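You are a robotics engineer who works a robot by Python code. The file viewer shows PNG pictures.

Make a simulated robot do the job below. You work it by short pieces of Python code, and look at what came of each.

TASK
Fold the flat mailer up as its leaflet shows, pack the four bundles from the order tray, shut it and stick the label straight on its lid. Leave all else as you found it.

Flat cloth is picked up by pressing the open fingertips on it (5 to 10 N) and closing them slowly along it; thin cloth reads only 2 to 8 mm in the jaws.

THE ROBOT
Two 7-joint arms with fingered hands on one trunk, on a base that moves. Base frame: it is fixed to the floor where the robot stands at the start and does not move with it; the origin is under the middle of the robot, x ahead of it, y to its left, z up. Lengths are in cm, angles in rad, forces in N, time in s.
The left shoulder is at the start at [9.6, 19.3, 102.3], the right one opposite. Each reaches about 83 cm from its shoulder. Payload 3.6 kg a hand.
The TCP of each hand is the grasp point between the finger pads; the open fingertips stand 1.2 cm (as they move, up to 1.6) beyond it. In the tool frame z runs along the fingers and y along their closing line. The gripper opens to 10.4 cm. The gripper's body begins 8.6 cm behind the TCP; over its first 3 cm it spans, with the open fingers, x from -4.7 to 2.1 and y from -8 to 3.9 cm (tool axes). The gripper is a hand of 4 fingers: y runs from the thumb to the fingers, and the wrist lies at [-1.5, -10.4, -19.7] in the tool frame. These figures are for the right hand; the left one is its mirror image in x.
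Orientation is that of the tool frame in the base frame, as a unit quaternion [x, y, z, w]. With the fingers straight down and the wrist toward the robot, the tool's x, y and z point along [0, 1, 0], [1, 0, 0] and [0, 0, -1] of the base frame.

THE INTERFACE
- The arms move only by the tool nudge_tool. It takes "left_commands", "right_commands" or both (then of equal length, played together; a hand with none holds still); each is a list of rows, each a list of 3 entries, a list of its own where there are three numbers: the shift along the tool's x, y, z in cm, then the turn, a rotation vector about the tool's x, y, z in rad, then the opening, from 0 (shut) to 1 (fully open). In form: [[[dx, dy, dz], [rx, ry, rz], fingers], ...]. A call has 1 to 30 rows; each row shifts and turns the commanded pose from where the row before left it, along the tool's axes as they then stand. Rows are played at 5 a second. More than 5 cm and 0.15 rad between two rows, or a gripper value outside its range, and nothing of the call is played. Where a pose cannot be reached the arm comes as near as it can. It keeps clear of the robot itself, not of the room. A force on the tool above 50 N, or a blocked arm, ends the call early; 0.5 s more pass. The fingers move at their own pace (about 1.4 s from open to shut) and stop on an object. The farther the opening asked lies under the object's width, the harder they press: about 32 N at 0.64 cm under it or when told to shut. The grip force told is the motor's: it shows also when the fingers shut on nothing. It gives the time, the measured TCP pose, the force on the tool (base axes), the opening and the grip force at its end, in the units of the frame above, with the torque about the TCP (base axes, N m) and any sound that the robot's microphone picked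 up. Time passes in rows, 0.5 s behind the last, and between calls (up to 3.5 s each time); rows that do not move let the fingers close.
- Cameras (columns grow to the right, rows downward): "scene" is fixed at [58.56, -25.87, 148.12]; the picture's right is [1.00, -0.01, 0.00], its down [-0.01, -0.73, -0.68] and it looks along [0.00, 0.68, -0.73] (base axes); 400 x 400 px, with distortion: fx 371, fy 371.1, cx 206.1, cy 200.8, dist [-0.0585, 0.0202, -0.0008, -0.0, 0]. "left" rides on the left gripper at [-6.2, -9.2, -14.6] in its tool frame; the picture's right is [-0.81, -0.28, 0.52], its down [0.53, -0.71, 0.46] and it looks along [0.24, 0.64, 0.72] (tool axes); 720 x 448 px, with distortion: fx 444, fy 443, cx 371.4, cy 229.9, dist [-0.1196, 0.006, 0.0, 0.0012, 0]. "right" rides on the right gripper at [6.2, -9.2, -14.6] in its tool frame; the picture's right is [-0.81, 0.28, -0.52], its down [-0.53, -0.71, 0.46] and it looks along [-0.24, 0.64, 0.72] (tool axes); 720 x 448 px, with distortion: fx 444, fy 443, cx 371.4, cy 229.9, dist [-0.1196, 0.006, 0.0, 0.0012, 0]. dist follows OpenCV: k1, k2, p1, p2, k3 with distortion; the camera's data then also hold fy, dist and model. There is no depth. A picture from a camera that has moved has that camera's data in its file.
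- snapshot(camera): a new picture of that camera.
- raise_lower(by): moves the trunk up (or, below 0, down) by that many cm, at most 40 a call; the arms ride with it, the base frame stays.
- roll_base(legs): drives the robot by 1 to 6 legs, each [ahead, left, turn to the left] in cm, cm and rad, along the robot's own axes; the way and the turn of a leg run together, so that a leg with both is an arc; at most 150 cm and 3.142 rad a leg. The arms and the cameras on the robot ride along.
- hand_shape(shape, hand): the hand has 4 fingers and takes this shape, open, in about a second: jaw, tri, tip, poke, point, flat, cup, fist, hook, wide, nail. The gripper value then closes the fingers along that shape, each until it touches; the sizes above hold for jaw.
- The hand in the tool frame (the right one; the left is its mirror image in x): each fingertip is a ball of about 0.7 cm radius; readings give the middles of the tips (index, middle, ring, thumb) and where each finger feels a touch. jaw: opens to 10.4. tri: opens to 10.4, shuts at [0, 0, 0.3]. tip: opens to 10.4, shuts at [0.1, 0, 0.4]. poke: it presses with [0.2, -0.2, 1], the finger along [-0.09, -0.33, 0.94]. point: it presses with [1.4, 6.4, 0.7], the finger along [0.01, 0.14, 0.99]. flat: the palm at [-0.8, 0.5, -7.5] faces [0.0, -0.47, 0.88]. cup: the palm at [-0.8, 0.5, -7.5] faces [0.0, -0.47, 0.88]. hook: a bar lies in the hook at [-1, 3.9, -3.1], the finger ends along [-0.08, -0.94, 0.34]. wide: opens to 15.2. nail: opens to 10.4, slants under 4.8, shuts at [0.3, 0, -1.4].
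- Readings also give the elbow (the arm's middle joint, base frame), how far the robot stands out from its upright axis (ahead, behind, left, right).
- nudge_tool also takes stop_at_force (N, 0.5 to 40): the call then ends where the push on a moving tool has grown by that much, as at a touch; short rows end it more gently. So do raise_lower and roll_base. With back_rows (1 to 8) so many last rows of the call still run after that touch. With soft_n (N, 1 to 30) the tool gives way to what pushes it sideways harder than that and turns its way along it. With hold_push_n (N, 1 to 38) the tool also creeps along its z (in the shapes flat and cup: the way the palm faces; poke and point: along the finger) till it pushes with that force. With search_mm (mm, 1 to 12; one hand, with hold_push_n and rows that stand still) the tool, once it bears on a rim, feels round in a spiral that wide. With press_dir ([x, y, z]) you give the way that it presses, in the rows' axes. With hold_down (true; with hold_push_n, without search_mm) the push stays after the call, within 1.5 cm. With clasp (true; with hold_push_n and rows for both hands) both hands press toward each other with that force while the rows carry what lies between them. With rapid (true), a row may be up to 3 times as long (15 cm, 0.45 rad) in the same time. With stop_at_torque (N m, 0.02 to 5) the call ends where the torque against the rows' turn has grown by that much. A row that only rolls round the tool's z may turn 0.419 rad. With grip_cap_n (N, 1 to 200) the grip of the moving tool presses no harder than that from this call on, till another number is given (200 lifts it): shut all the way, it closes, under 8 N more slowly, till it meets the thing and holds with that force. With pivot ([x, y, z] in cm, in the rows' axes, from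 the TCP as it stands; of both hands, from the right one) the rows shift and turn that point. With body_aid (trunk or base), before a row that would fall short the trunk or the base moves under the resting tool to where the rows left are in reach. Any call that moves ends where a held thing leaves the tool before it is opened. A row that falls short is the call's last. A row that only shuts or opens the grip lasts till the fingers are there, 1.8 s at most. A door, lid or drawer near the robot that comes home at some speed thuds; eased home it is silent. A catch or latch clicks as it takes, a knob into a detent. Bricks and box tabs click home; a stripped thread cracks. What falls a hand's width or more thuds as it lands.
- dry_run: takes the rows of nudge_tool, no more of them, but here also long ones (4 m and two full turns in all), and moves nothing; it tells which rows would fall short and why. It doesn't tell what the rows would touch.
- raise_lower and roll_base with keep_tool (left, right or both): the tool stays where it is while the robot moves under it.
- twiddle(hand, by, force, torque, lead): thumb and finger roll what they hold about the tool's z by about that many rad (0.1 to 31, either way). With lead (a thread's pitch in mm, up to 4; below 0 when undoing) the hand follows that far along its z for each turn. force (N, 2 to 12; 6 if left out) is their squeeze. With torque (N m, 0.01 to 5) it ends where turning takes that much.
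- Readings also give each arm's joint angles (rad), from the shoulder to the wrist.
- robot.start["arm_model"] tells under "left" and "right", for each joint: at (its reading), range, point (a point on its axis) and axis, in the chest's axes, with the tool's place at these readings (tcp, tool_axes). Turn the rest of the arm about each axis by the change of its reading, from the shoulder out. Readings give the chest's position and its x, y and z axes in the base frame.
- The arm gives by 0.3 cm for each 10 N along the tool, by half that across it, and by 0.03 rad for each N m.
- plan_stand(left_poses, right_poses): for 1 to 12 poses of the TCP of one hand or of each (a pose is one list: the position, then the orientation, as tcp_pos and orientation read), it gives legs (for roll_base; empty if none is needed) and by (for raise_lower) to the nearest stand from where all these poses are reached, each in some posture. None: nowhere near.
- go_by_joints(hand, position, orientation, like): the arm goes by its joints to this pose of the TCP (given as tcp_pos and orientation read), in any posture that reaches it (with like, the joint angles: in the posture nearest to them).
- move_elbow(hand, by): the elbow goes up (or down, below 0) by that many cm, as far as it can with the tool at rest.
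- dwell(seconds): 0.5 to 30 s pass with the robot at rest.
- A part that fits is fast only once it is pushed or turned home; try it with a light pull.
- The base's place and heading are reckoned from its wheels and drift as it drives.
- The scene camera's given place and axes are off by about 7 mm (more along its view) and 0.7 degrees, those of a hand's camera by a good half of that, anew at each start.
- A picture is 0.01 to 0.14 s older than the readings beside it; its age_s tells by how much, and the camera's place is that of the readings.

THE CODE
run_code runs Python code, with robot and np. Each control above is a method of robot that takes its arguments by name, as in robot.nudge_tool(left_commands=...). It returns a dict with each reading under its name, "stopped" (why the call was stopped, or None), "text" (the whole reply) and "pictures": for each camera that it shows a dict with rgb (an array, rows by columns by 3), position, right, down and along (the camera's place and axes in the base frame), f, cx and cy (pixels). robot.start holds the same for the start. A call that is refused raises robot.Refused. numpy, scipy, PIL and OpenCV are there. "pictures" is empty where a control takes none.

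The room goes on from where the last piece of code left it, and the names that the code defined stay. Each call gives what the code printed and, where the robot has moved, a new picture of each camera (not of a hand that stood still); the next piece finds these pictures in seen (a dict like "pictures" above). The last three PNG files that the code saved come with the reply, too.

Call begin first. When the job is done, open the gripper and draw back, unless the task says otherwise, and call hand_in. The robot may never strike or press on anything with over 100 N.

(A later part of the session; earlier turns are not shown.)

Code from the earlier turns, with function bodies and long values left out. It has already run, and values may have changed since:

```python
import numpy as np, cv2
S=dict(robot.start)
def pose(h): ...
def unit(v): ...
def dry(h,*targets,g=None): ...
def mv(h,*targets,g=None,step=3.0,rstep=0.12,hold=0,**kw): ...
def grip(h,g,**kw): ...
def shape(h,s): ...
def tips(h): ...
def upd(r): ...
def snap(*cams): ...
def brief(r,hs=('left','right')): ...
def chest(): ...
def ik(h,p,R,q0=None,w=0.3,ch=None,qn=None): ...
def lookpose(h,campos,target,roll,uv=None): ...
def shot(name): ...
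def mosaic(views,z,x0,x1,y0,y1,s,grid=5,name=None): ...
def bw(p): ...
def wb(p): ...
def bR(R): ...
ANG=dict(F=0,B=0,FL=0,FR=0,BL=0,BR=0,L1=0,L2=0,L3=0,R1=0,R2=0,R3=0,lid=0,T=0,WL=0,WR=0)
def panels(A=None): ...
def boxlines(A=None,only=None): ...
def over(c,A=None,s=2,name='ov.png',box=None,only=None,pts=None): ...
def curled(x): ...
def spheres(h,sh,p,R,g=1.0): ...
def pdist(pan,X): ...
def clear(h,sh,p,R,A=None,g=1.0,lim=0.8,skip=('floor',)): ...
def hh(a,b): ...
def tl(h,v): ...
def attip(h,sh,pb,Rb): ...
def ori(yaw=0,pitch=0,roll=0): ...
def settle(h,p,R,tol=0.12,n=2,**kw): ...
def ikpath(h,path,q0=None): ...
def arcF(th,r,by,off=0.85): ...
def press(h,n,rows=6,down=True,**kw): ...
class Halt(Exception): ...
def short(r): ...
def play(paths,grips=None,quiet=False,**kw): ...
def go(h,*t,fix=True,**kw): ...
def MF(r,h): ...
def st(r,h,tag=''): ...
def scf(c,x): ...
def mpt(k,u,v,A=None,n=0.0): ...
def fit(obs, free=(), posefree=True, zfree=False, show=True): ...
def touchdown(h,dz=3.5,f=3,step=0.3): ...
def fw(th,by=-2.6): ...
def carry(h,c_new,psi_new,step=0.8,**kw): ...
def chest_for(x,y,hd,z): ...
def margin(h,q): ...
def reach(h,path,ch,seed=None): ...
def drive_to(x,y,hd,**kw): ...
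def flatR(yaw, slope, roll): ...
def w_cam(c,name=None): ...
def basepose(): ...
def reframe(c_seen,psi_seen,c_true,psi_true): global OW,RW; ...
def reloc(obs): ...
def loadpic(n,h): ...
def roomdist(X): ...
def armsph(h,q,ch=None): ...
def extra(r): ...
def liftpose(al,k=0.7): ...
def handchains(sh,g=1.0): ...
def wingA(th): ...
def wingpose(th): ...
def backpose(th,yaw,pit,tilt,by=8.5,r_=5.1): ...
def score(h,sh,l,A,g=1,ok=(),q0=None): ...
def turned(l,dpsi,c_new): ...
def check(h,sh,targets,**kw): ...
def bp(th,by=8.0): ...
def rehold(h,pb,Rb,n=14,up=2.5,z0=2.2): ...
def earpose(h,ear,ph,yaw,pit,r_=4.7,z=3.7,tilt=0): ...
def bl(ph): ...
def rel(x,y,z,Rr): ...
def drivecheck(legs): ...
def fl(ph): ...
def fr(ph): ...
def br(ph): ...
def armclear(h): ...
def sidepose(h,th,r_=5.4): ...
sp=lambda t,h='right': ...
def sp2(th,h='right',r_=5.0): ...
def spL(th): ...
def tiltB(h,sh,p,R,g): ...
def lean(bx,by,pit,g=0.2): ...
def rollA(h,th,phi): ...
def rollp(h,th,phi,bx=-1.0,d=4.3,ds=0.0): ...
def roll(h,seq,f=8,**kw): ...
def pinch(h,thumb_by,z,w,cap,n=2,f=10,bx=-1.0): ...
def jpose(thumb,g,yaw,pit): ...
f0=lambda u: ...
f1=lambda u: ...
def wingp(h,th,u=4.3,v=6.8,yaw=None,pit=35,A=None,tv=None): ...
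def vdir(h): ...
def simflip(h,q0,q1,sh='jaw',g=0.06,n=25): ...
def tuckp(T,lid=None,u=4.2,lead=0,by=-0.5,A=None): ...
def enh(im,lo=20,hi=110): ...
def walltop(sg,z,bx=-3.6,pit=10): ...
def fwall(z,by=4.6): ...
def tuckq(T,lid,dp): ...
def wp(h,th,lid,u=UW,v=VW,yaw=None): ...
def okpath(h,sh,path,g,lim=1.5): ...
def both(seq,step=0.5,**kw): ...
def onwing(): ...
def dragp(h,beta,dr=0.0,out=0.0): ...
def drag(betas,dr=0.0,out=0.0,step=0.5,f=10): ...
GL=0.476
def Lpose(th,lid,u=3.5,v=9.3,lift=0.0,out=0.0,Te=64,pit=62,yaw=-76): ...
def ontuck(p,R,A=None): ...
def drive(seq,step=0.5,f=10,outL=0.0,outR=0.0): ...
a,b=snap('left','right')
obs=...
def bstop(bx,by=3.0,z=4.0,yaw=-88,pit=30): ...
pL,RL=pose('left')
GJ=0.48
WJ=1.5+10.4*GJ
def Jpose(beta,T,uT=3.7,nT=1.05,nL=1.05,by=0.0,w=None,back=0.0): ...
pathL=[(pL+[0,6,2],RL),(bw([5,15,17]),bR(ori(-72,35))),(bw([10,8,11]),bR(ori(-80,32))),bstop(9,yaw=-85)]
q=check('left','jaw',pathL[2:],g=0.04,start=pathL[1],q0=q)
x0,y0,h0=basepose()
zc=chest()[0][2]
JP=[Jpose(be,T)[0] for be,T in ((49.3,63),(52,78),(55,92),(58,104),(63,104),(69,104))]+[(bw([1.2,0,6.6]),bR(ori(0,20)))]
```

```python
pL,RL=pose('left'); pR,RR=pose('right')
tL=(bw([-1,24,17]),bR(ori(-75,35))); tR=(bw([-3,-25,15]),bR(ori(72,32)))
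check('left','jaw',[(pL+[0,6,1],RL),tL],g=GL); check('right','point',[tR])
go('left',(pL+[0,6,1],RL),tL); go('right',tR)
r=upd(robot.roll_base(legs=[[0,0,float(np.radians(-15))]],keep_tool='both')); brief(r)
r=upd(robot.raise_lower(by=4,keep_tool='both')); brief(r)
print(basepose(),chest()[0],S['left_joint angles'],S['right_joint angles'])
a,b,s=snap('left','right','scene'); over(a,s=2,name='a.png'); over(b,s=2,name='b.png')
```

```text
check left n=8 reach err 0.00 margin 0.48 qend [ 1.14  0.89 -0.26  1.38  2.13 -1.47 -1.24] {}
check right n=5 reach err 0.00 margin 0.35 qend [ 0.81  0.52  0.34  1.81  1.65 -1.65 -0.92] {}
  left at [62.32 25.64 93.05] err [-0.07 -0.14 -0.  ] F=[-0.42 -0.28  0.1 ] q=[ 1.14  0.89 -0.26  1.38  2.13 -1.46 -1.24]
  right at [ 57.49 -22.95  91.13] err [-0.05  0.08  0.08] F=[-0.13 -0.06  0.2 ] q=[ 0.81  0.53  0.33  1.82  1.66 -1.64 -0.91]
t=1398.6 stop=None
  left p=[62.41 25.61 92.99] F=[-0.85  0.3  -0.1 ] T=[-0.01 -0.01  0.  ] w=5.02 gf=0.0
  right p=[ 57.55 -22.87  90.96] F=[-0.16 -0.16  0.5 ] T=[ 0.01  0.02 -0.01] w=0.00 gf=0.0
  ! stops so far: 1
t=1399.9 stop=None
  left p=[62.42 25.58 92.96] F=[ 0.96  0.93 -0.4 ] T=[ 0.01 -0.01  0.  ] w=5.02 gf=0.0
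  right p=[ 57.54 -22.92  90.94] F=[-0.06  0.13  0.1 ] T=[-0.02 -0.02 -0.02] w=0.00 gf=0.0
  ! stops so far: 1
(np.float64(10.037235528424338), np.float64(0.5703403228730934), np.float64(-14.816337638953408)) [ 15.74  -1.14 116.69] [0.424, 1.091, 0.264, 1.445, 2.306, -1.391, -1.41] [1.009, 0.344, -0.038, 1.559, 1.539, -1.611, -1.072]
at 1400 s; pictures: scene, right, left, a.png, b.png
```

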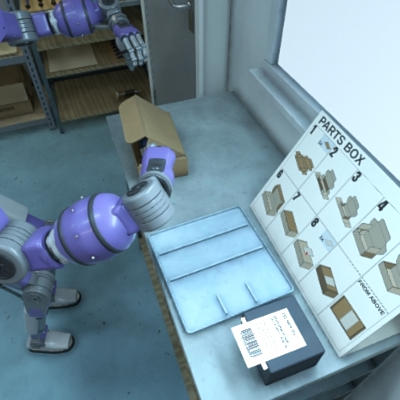

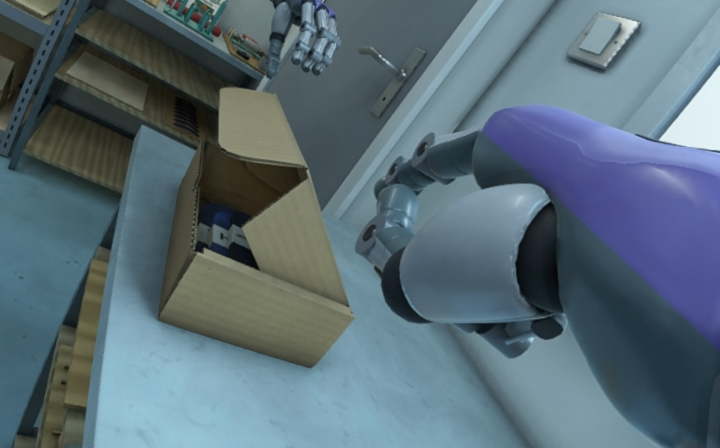

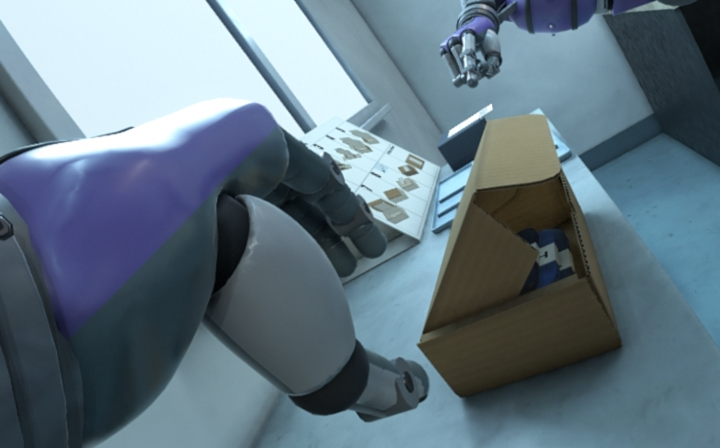

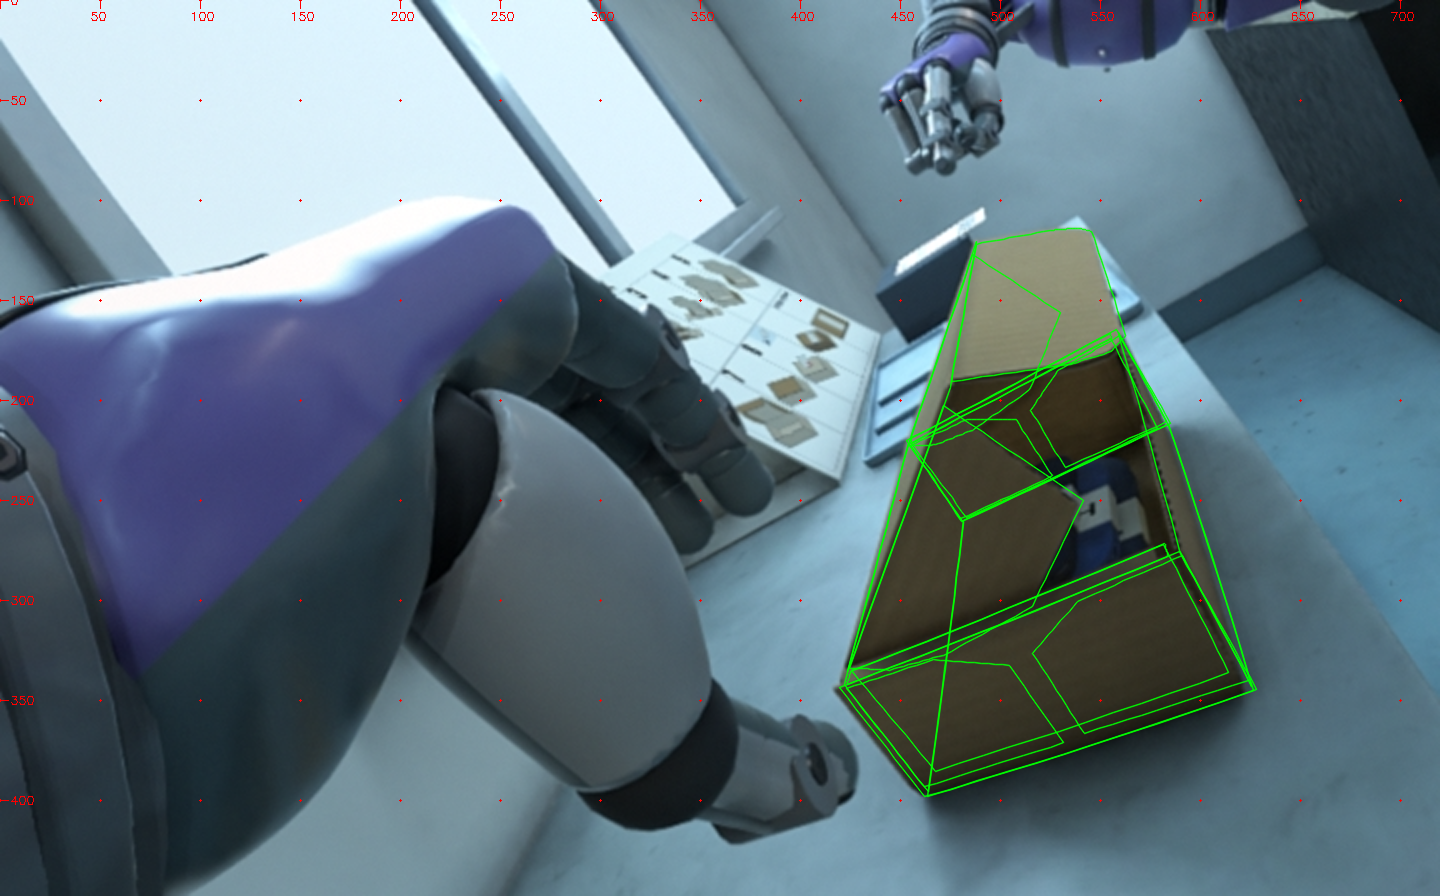

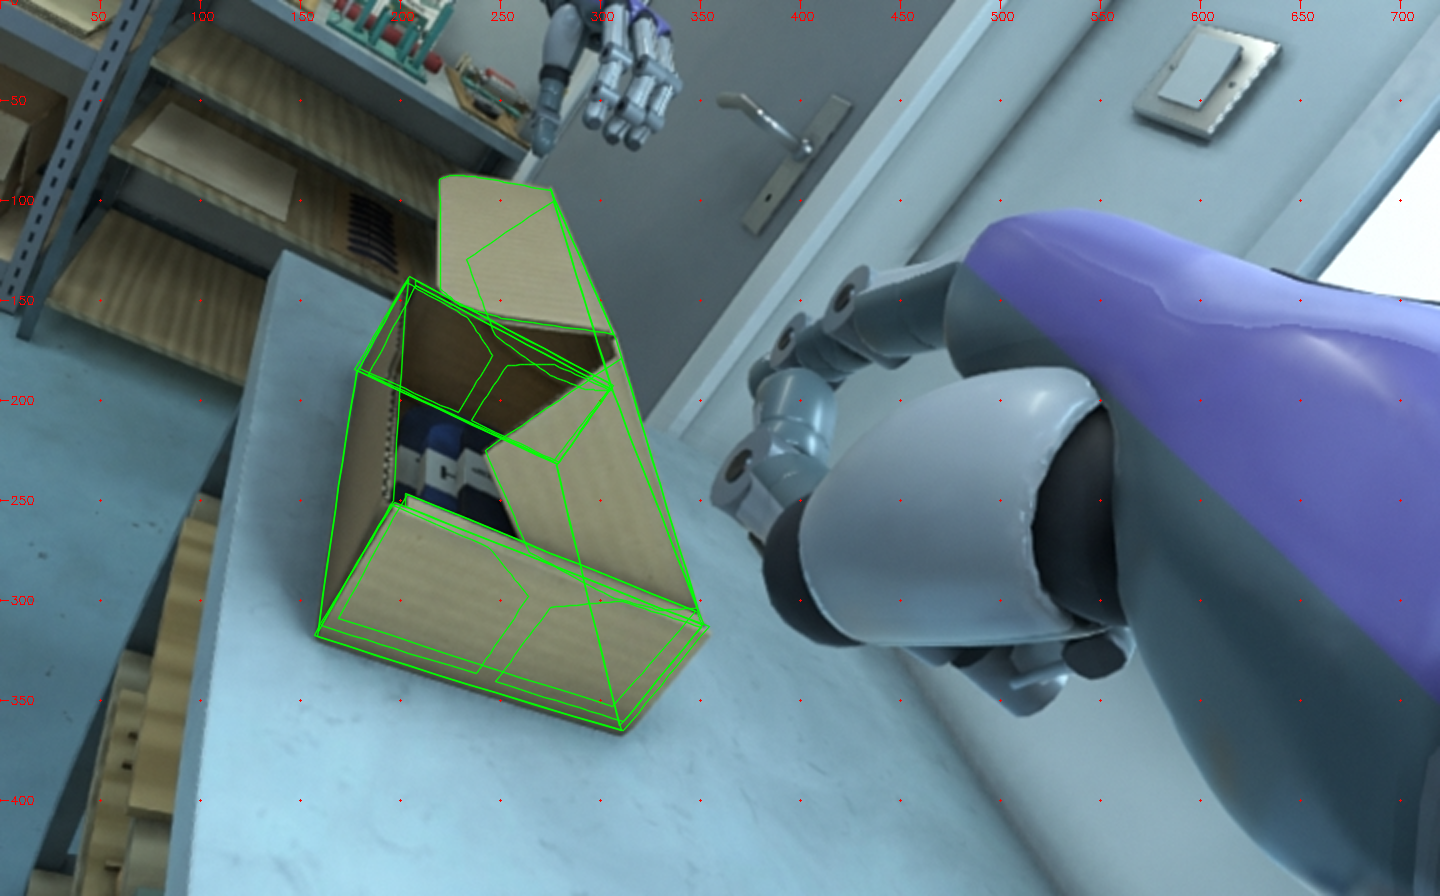

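```python
obs=[(a,('L1',0,-6.78,-0.15),(622,345)),(a,('L1',0,6.78,-0.15),(463,398)),(a,('L1',6.5,6.78,-0.15),(417,344)),(a,('WL',5.4,10.5),(539,252)),(a,('lid',12.9,10.2),(475,191)),(a,('lid',12.9,-10.2),(487,121)),
     (b,('R1',0,-6.78,-0.15),(158,319)),(b,('R1',0,6.78,-0.15),(311,368)),(b,('R1',6.5,6.78,-0.15),(356,316)),(b,('WR',5.4,10.5),(242,226)),(b,('lid',12.9,-10.2),(307,167)),(b,('lid',12.9,10.2),(276,95))]
fit(obs,free=['lid'])
pathL=[(bw([6,15,17]),bR(ori(-76,35))),(bw([10,8,11]),bR(ori(-84,32))),bstop(9,yaw=-88)]
q=check('left','jaw',pathL[:1],g=GL); q=check('left','jaw',pathL[1:],g=0.04,start=pathL[0],q0=q)
grip('left',0.04)
go('left',*pathL,step=2)
r=mv('left',bstop(7.75,yaw=-88),step=0.25,quiet=True,stop_at_force=2); st(r,'left','backstop'); print(wb(tips('left')))
a,b,s=snap('left','right','scene'); over(a,s=2,name='a.png'); over(b,s=2,name='b.png')
```

```text
fit c [62.08  1.62 76.05] psi -3.69 deg {'lid': np.float64(49.6)} res [ 3.8  0.7 -2.8  0.3 -0.2 -1.2  0.5 -1.5 -1.4  2.9  1.3 -0.5 -1.4  0.4  1.2 -0.2 -0.  -1.2  0.   0.1  0.4  3.7 -0.7  0. ]
check left n=5 reach err 0.00 margin 0.59 qend [ 0.9   0.94 -0.12  1.38  2.11 -1.3  -1.28] {}
check left n=9 reach err 0.00 margin 0.60 qend [ 1.23  0.55 -0.43  0.83  1.88 -1.4  -1.62] {}
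t=1401.4 stop=None
  left p=[62.43 25.59 93.  ] F=[ 0.2   0.57 -1.  ] T=[ 0.01 -0.01  0.01] w=0.45 gf=0.1
  ! left_mean force: [-0.05, 0.14, 0.04]
  ! right_mean force: [-0.06, -0.14, 0.08]
  ! stops so far: 1
  left at [71.94  4.94 79.89] err [ 0.06 -0.06 -0.06] F=[ 1.07 -0.59  0.1 ] q=[ 1.23  0.55 -0.44  0.82  1.87 -1.4  -1.62]
backstop tip [7.79 3.18 3.84] F [-0.67 -0.08  0.2 ] touch None | None []
[[ 7.79  3.18  3.84]
 [ 9.36  3.21  3.96]
 [10.97  3.37  4.13]
 [ 8.24  4.9   3.06]]
at 1408 s; pictures: scene, left, a.png, b.png
```

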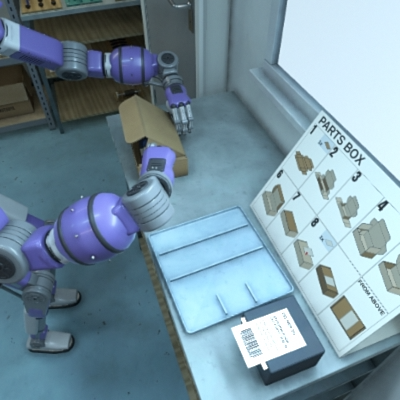

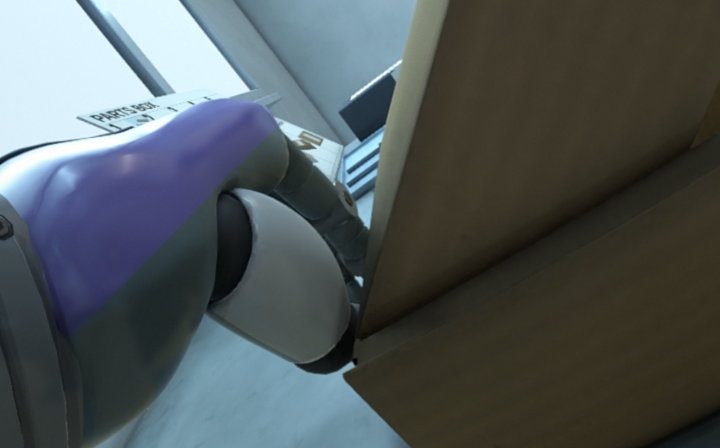

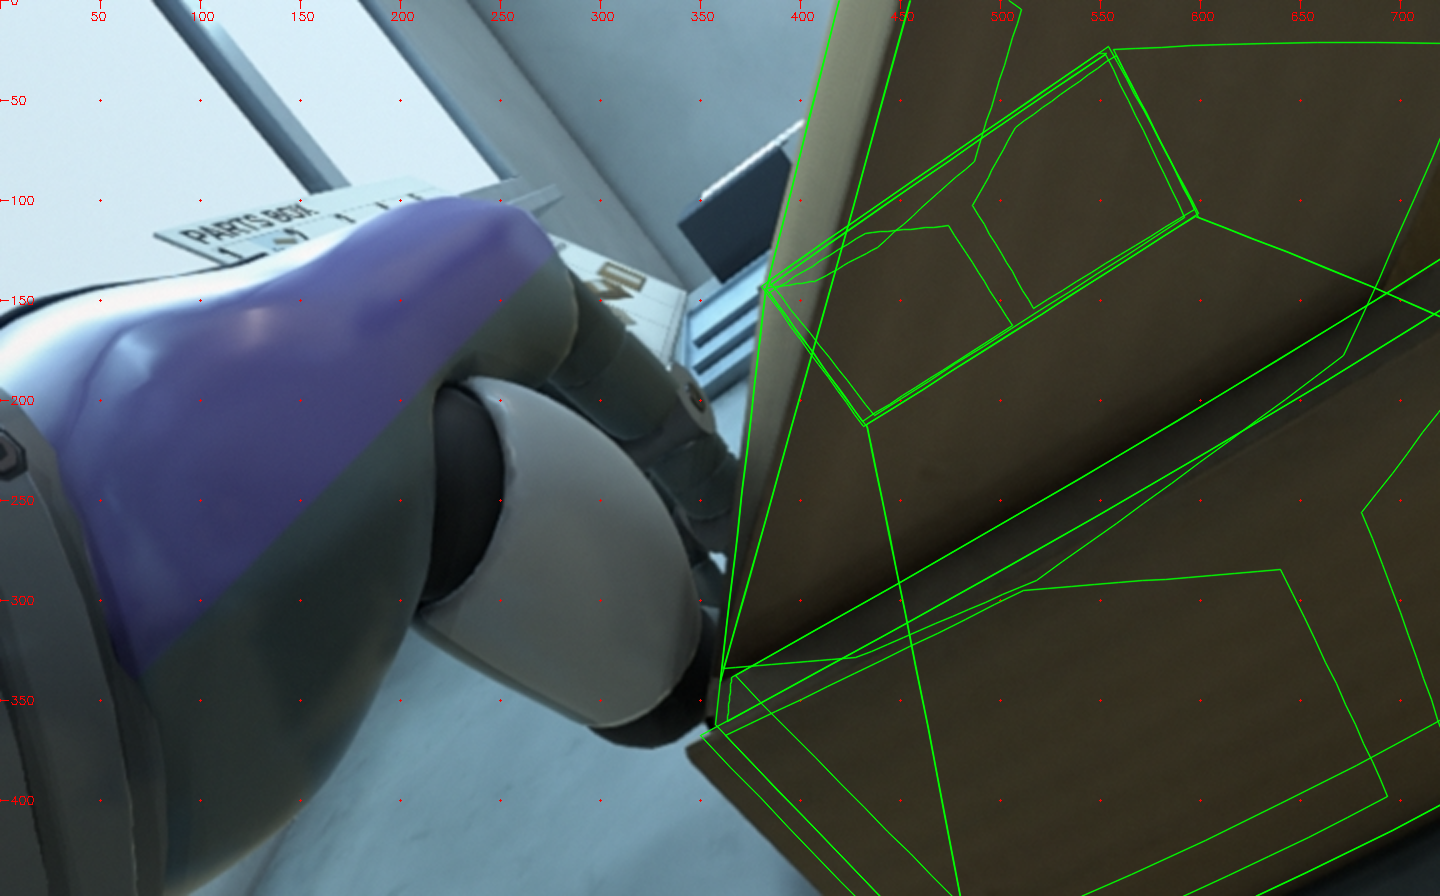

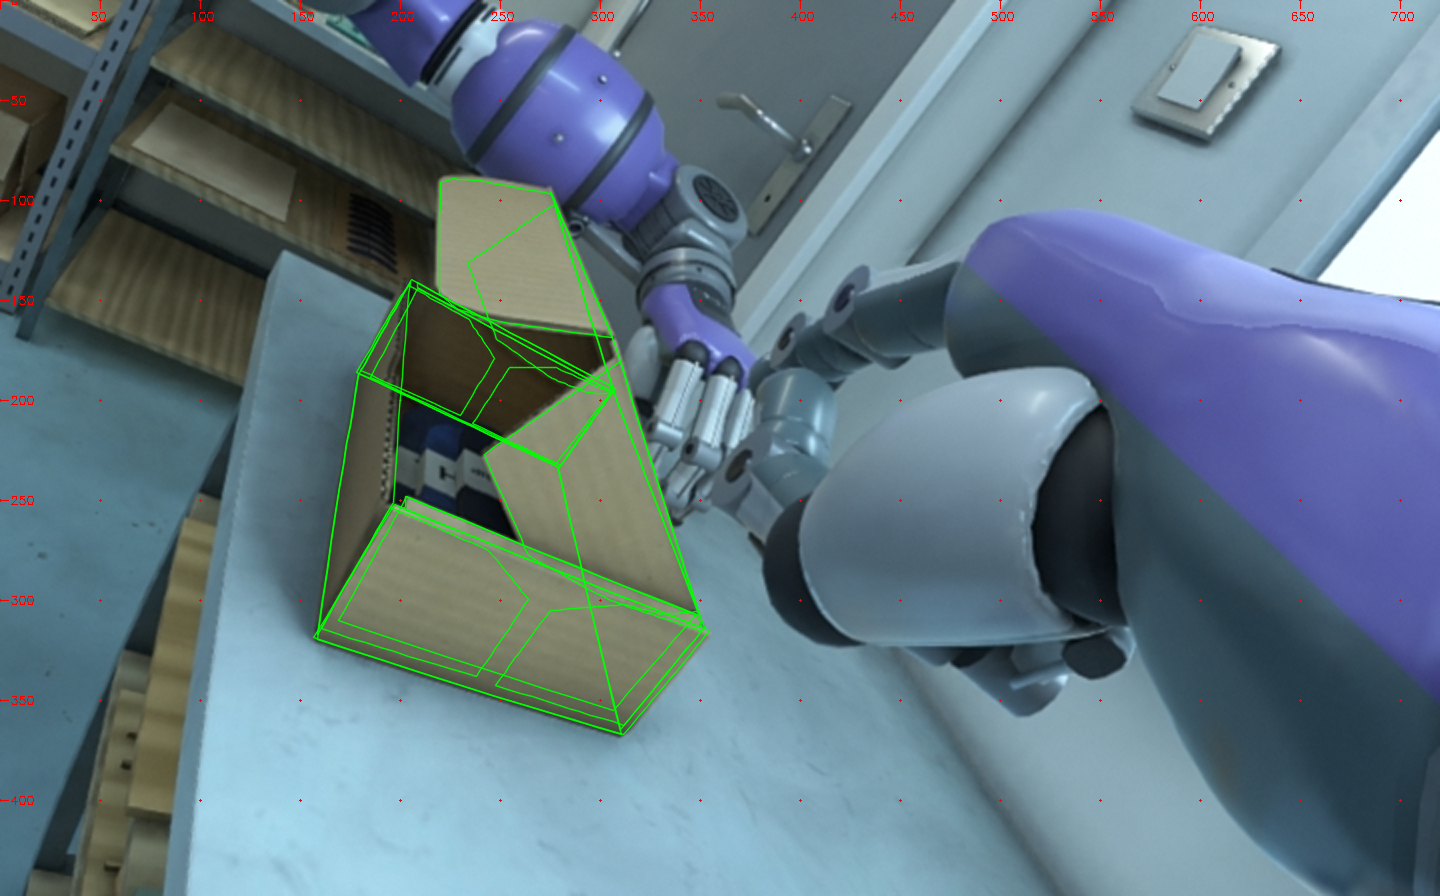

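```python
shape('right','jaw'); grip('right',GJ,grip_cap_n=32); upd(robot.dwell(seconds=1.0)); print(S['right_fingertips'])
t,pit,_=Jpose(49.6,63,by=0.8)
pathR=[(bw([-3,-16,21]),bR(ori(45,20))),(bw([-3.6,-2,20]),bR(ori(8,5))),(t[0]+[0,0,1.2],t[1])]
check('right','jaw',pathR,g=GJ); print(dry('right',*pathR,*[Jpose(be,T,by=0.8)[0] for be,T in ((49.6,63),(52,78),(55,92),(58,104),(63,104),(69,104))]))
```

```text
right jaw None [[0.59, 5.86, 0.33], [-1.07, 5.58, 0.33], [-2.79, 5.06, 0.21], [0.17, -5.57, 0.28]]
t=1410.0 stop=None
  right p=[ 57.56 -22.93  90.99] F=[ 0.09 -0.35  1.1 ] T=[ 0.    0.01 -0.02] w=4.87 gf=0.1
  ! left_mean force: [0.35, 0.03, 0.14]
  ! right_mean force: [0.01, 0.21, -0.14]
  ! stops so far: 1
[[0.62, 3.09, 0.34], [-1.15, 3.29, 0.39], [-2.75, 3.28, -0.08], [0.04, -3.24, 0.27]]
check right n=14 reach err 0.00 margin 0.07 qend [ 1.11 -0.33 -0.79  1.75 -0.14 -1.92  0.59] {}
every row is in reach
right fingertips at the last pose, as now bent (base frame): [[42.7, 62.4, 86.4], [43.3, 60.8, 86.5], [43.6, 59.1, 86.9], [37.4, 60.2, 83.5]]
at 1411 s; pictures: scene, right
```

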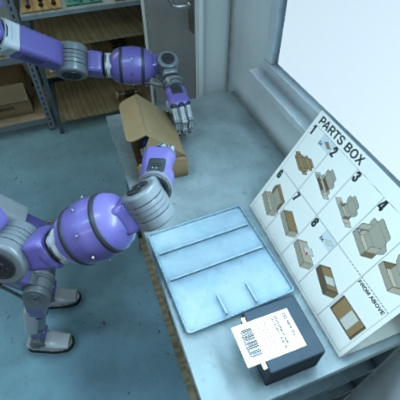

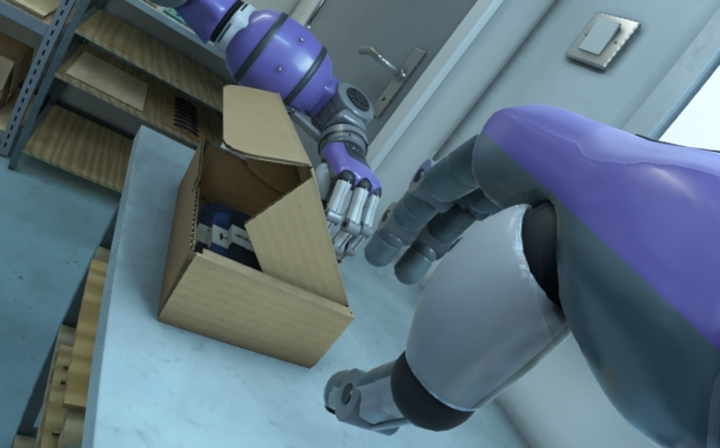

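```python
go('right',*pathR,step=2.5)
print(S['right_joint angles'],S['right_elbow'])
a,b,s=snap('left','right','scene'); over(b,s=2,name='b.png'); over(s,s=6,box=(90,60,290,240),name='s.png'); print(wb(tips('right')))
```

```text
right at [58.4   2.63 91.6 ] err [-0.07 -0.03  0.03] F=[-0.11 -0.92  0.5 ] q=[ 1.5  -0.06 -1.16  1.74  0.43 -1.84  1.12]
[1.504, -0.061, -1.155, 1.74, 0.433, -1.845, 1.124] [ 39.33 -22.65 100.35]
[[-0.68  1.39 15.  ]
 [-0.58 -0.27 14.9 ]
 [-0.46 -1.98 15.39]
 [-6.99  0.81 15.51]]
at 1415 s; pictures: scene, right, b.png, s.png
```

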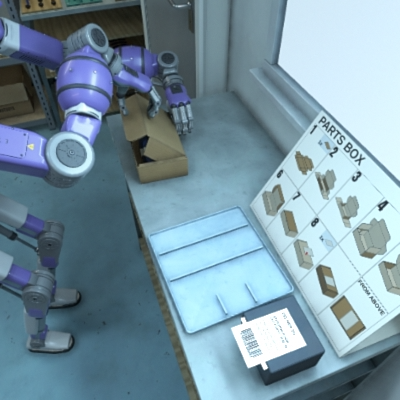

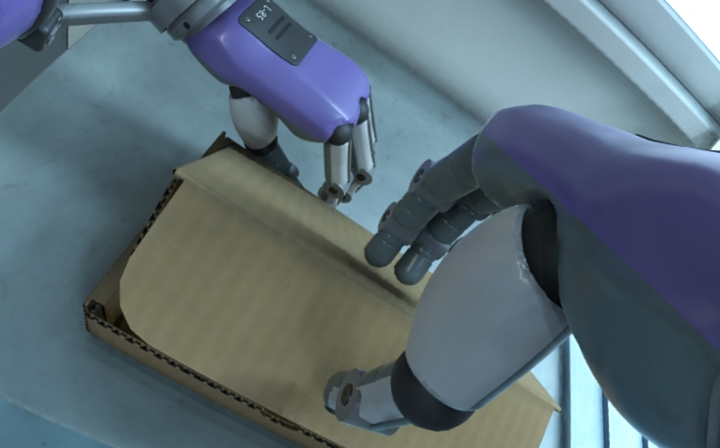

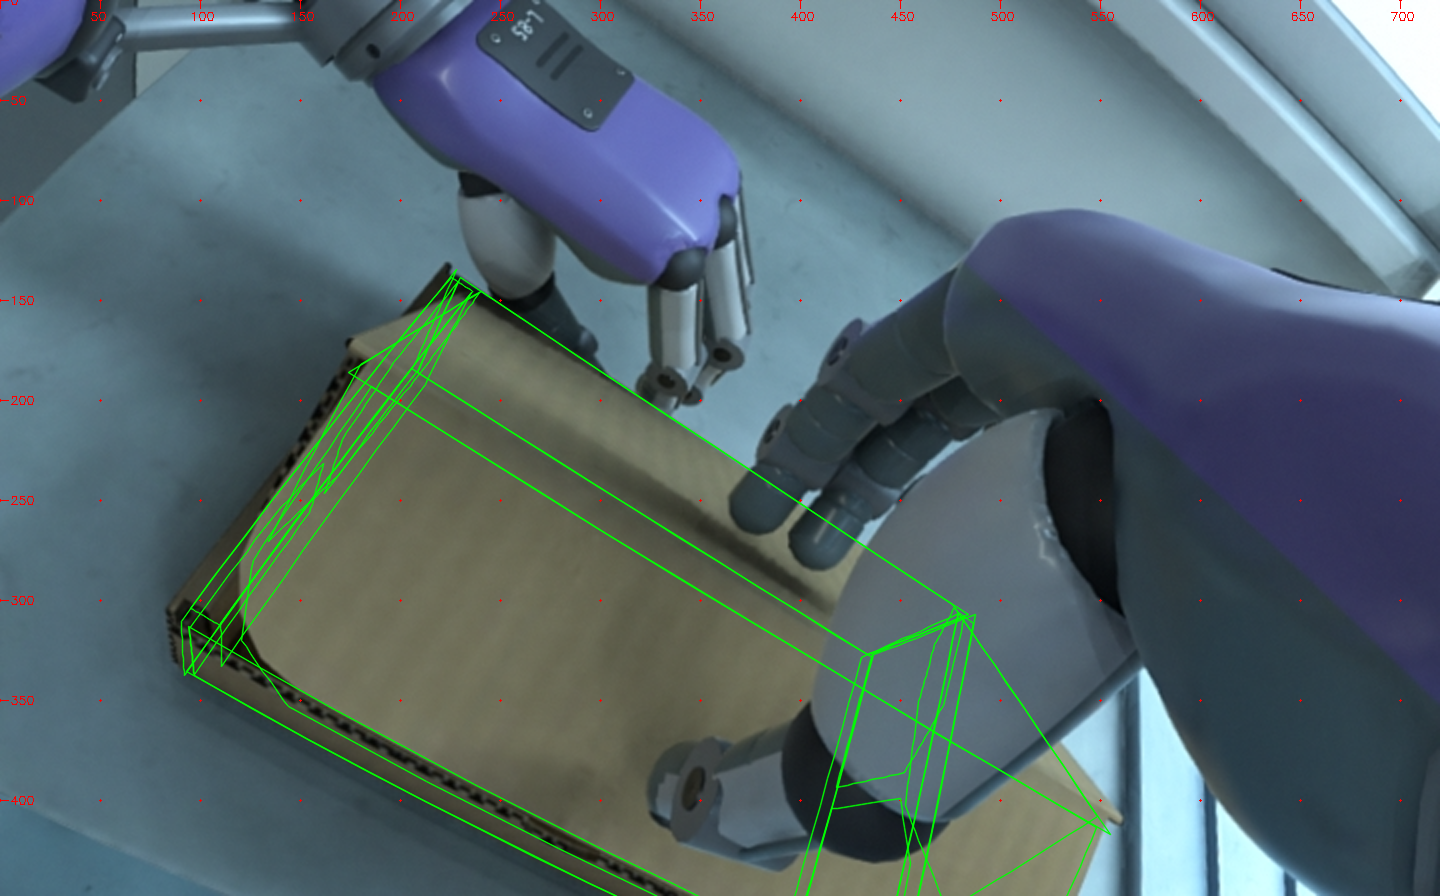

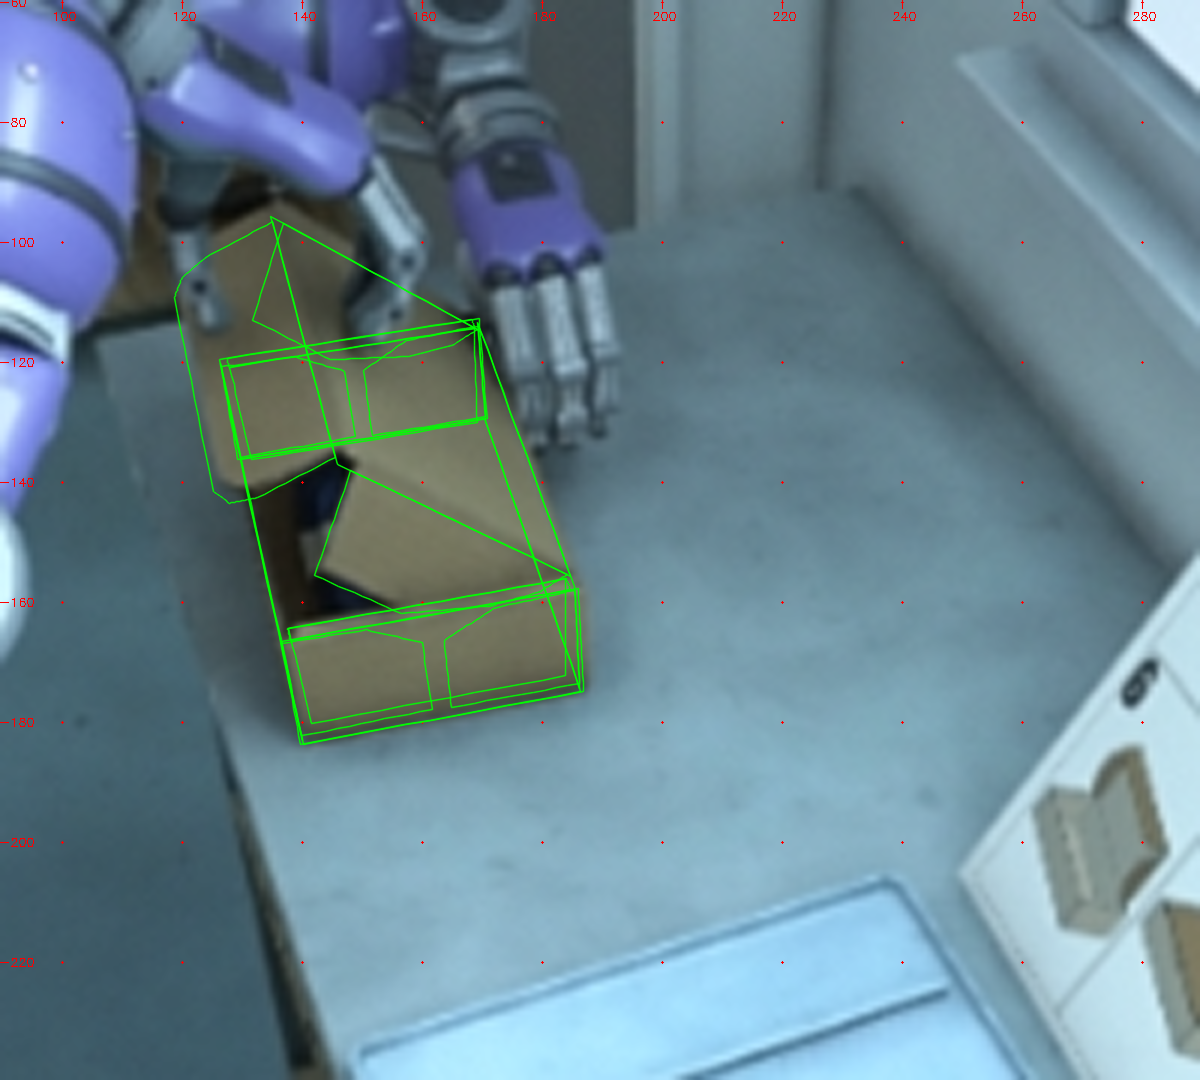

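```python
obs=[(b,('lid',12.9,10.2,-0.1),(175,171)),(b,('lid',12.9,-10.2,-0.1),(561,411)),(b,('L1',6.5,6.78,-0.1),(224,132)),(b,('L1',6.5,-6.78,-0.1),(84,305)),(b,('L1',0,-6.78,-0.1),(87,331)),
     (b,('T',5.7,5),('T',5.7,-5),(200,375)),(b,('T',5.7,5),('T',5.7,-5),(330,440)),(b,('F',6.3,5),('F',6.3,-5),(200,381)),(a,('L1',6.5,6.78,-0.15),(343,375))]
fit(obs,free=['lid','T','F'])
seq=[(48,64),(50,72),(52,80),(54,88),(56,95)]
r=mv('right',*[Jpose(be,T,by=0.8)[0] for be,T in seq],step=0.35,rstep=0.04,quiet=True,stop_at_force=14); st(r,'right','95'); print(S['left_contact_force'],r.get('left_touch'))
ANG.update(lid=56,T=95)
a,b,s=snap('left','right','scene'); over(b,s=2,name='b.png'); over(s,s=6,box=(90,60,290,240),name='s.png'); print(wb(tips('right')))
```

```text
fit c [62.09  1.85 76.05] psi -4.12 deg {'lid': np.float64(48.1), 'T': np.float64(62.8), 'F': np.float64(85.1)} res [ 0.1 -0.2 -3.8 -0.9  1.5 -1.6  0.2 -0.9  0.   1.9  0.9 -1.   0.   1.  -0.4]
95 tip [-0.4   1.56 12.29] F [-2.04 -0.66  3.  ] touch [None, None, None, [-0.01, -2.99, 0.74]] | None []
[0.83 0.24 0.4 ] [[-1.49, 1.99, -1.67], None, None, [-1.28, -3.13, -4.85]]
[[-0.4   1.56 12.29]
 [-0.32 -0.19 12.28]
 [-0.44 -1.83 12.79]
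 [-6.85  0.82 10.82]]
at 1419 s; pictures: scene, right, b.png, s.png
```

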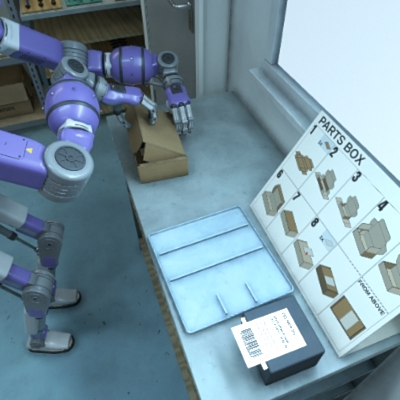

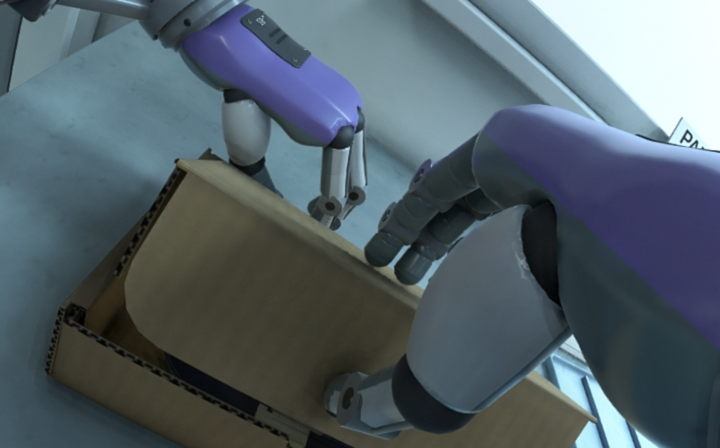

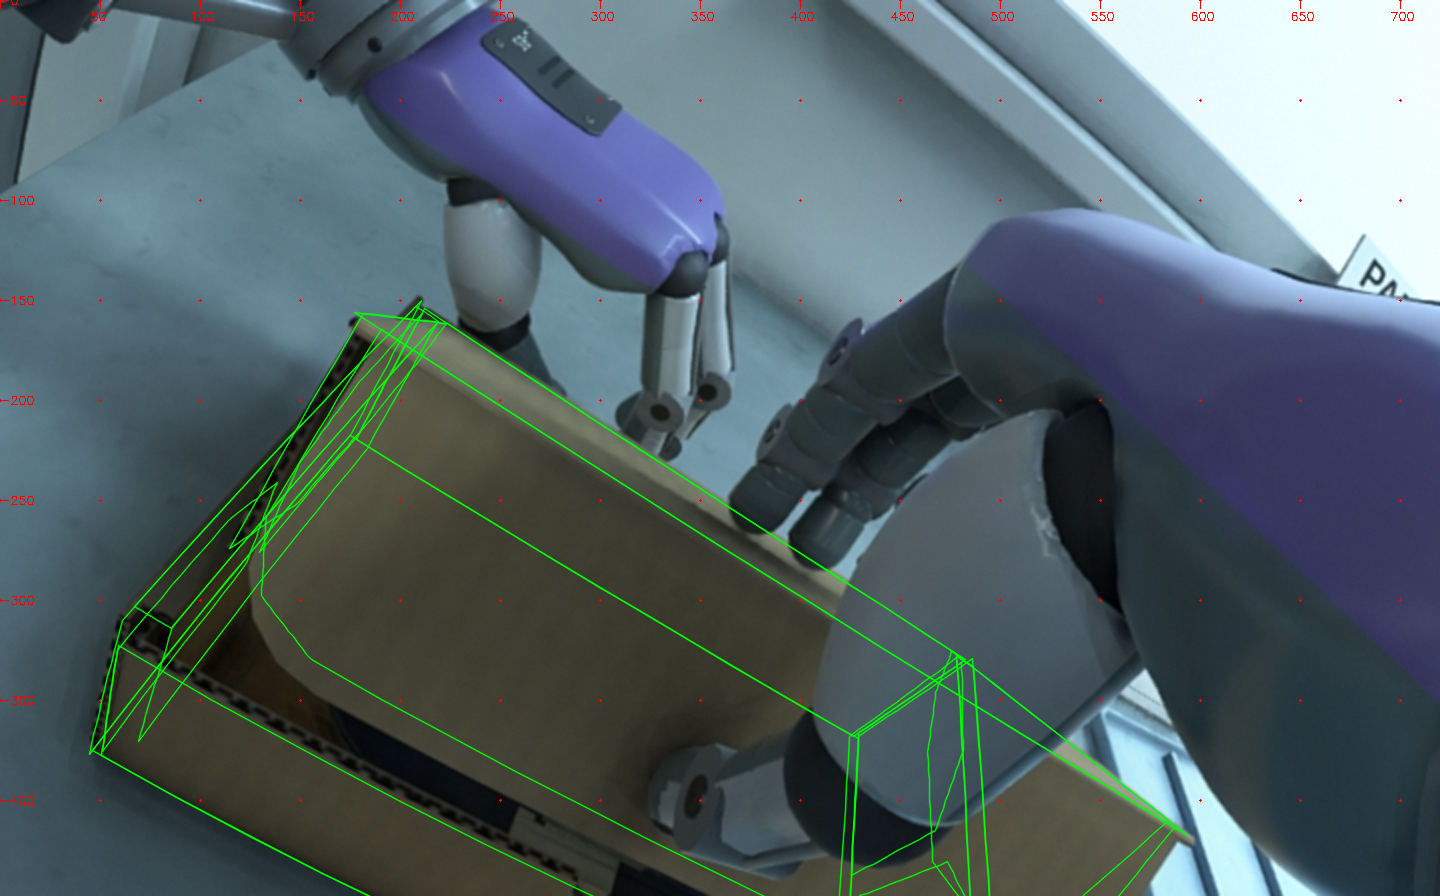

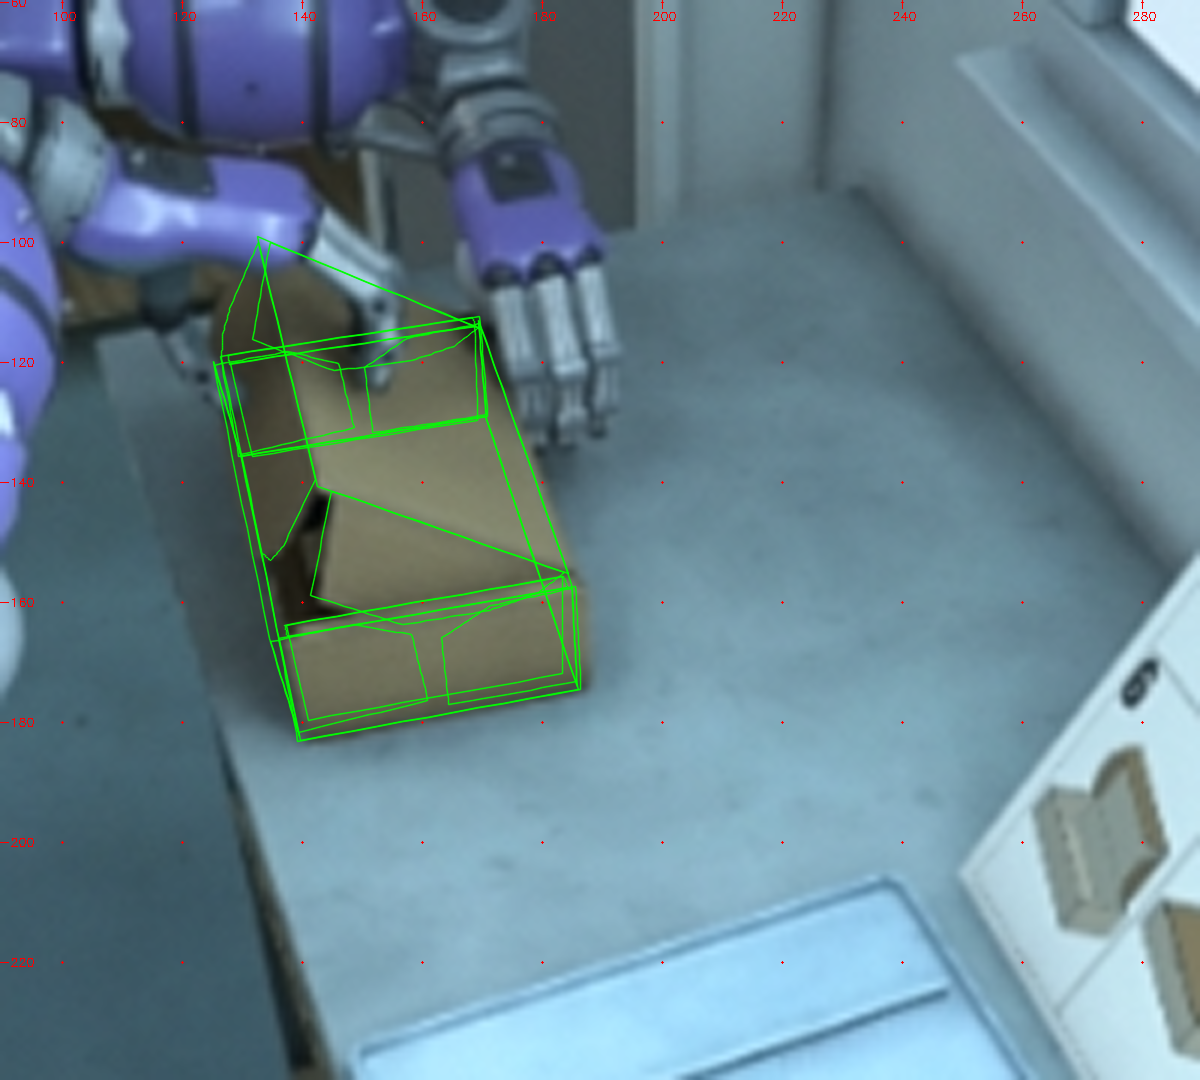

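```python
obs=[(b,('lid',12.9,10.2,-0.1),(176,160)),(b,('lid',12.9,-10.2,-0.1),(596,420)),(b,('L1',6.5,6.78,-0.1),(210,148)),(b,('L1',6.5,-6.78,-0.1),(59,308)),(b,('L1',0,-6.78,-0.1),(46,374)),
     (b,('T',5.75,5,-.15),('T',5.75,-5,-.15),(200,372)),(b,('T',5.75,5,-.15),('T',5.75,-5,-.15),(340,444)),(b,('F',6.3,5),('F',6.3,-5),(200,393)),(b,('F',6.3,5),('F',6.3,-5),(100,340)),(b,('F',0,5,-.15),('F',0,-5,-.15),(150,433))]
fit(obs,free=['lid','T','F'])
def tuckstate():
    P=panels(); o,U,V,N,_=P['T']; d=wb(tips('right')[3])-o; print('thumb on tuck u %.2f n %.2f'%(d@U,d@N))
    tip=o+5.8*U-0.15*N; H=P['lid'][0]; f=P['F'][0]+6.3*P['F'][1]+0.15*P['F'][3]
    print('tip',tip[[0,2]],'radius %.2f'%np.linalg.norm((tip-H)[[0,2]]),'wall top',f[[0,2]],'dist %.2f'%np.linalg.norm((f-H)[[0,2]]))
    o,U,V,N,_=P['lid']; d=wb(tips('right')[:3])-o; print('fingers on lid r',(d@U).round(2),'n',(d@N).round(2))
tuckstate(); over(b,s=2,name='b.png')
```

```text
fit c [62.1   1.79 76.05] psi -4.19 deg {'lid': np.float64(57.0), 'T': np.float64(88.8), 'F': np.float64(87.1)} res [ 0.5 -0.4 -3.5  0.   0.5  0.3  1.3 -0.5 -2.5  1.9 -0.3  0.4 -0.5  0.5 -0.6]
thumb on tuck u 3.61 n -0.82
tip [-7.54  8.64] radius 14.39 wall top [-6.82  6.3 ] dist 13.48
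fingers on lid r [9.2  9.12 9.5 ] n [-1.16 -1.19 -1.55]
at 1419 s; pictures: b.png
```

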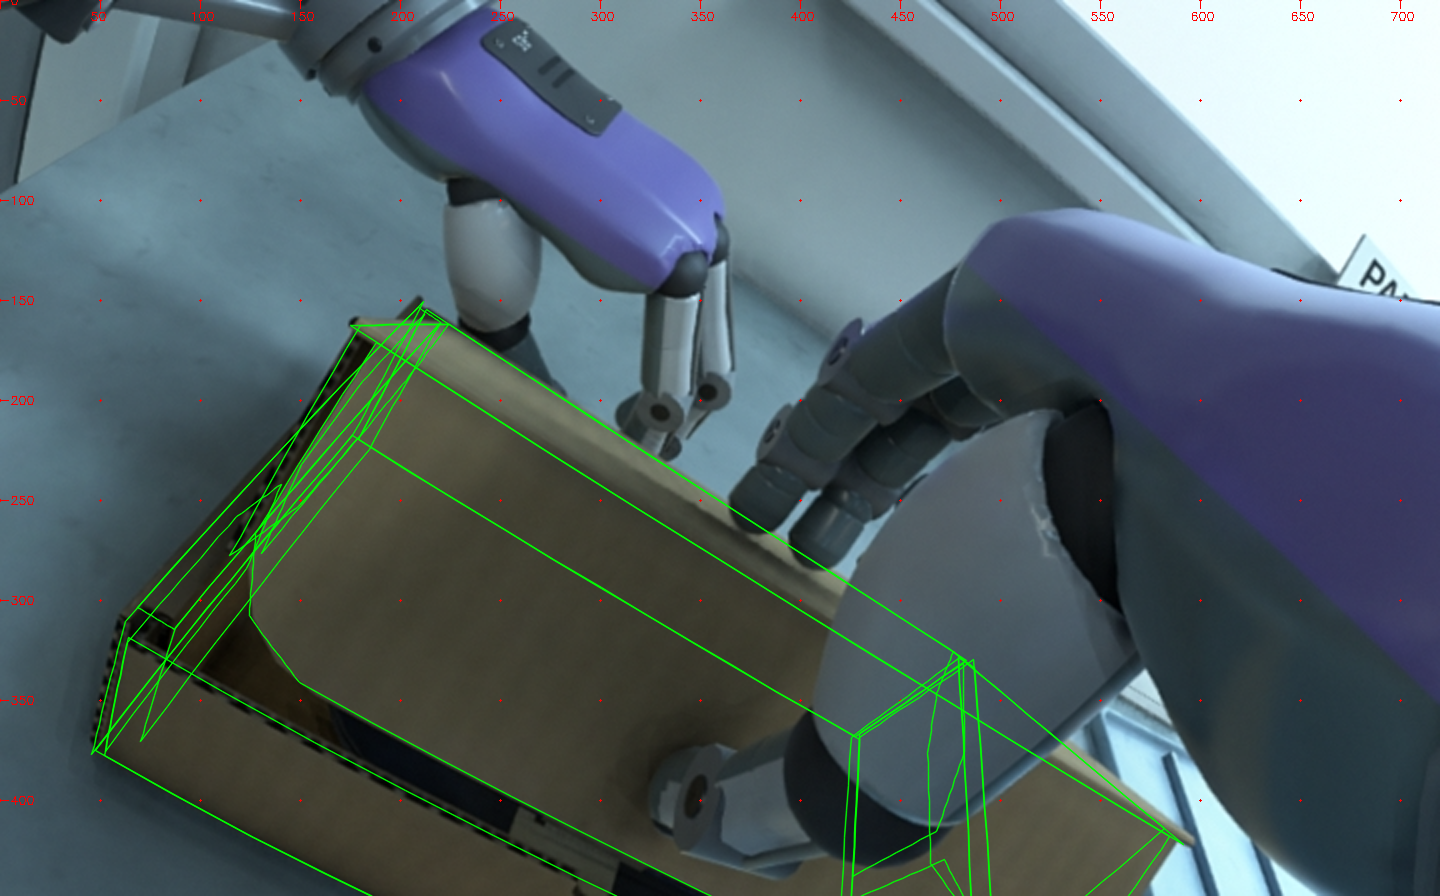

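```python
J=lambda be,T: Jpose(be,T,by=0.8,nT=0.8,nL=0.95)[0]
r=mv('right',*[J(be,T) for be,T in ((58,94),(59.5,99),(61,103))],step=0.3,rstep=0.04,quiet=True,stop_at_force=14); st(r,'right','103'); print(S['left_contact_force'],r.get('left_touch'))
ANG.update(lid=61,T=103)
a,b,s=snap('left','right','scene'); over(b,s=2,name='b.png'); over(s,s=6,box=(90,60,290,240),name='s.png'); tuckstate()
```

```text
103 tip [-0.41  1.37 11.12] F [-2.38  1.68  2.7 ] touch [None, None, None, [0.07, -2.8, 0.5]] | None []
[ 3.26 -0.09  0.2 ] [[-1.45, 1.91, -1.48], None, None, [-1.34, -3.1, -4.77]]
thumb on tuck u 3.76 n -0.94
tip [-6.36  7.05] radius 13.05 wall top [-6.82  6.3 ] dist 13.48
fingers on lid r [8.52 8.44 8.81] n [-0.77 -0.8  -1.17]
at 1420 s; pictures: scene, right, b.png, s.png
```

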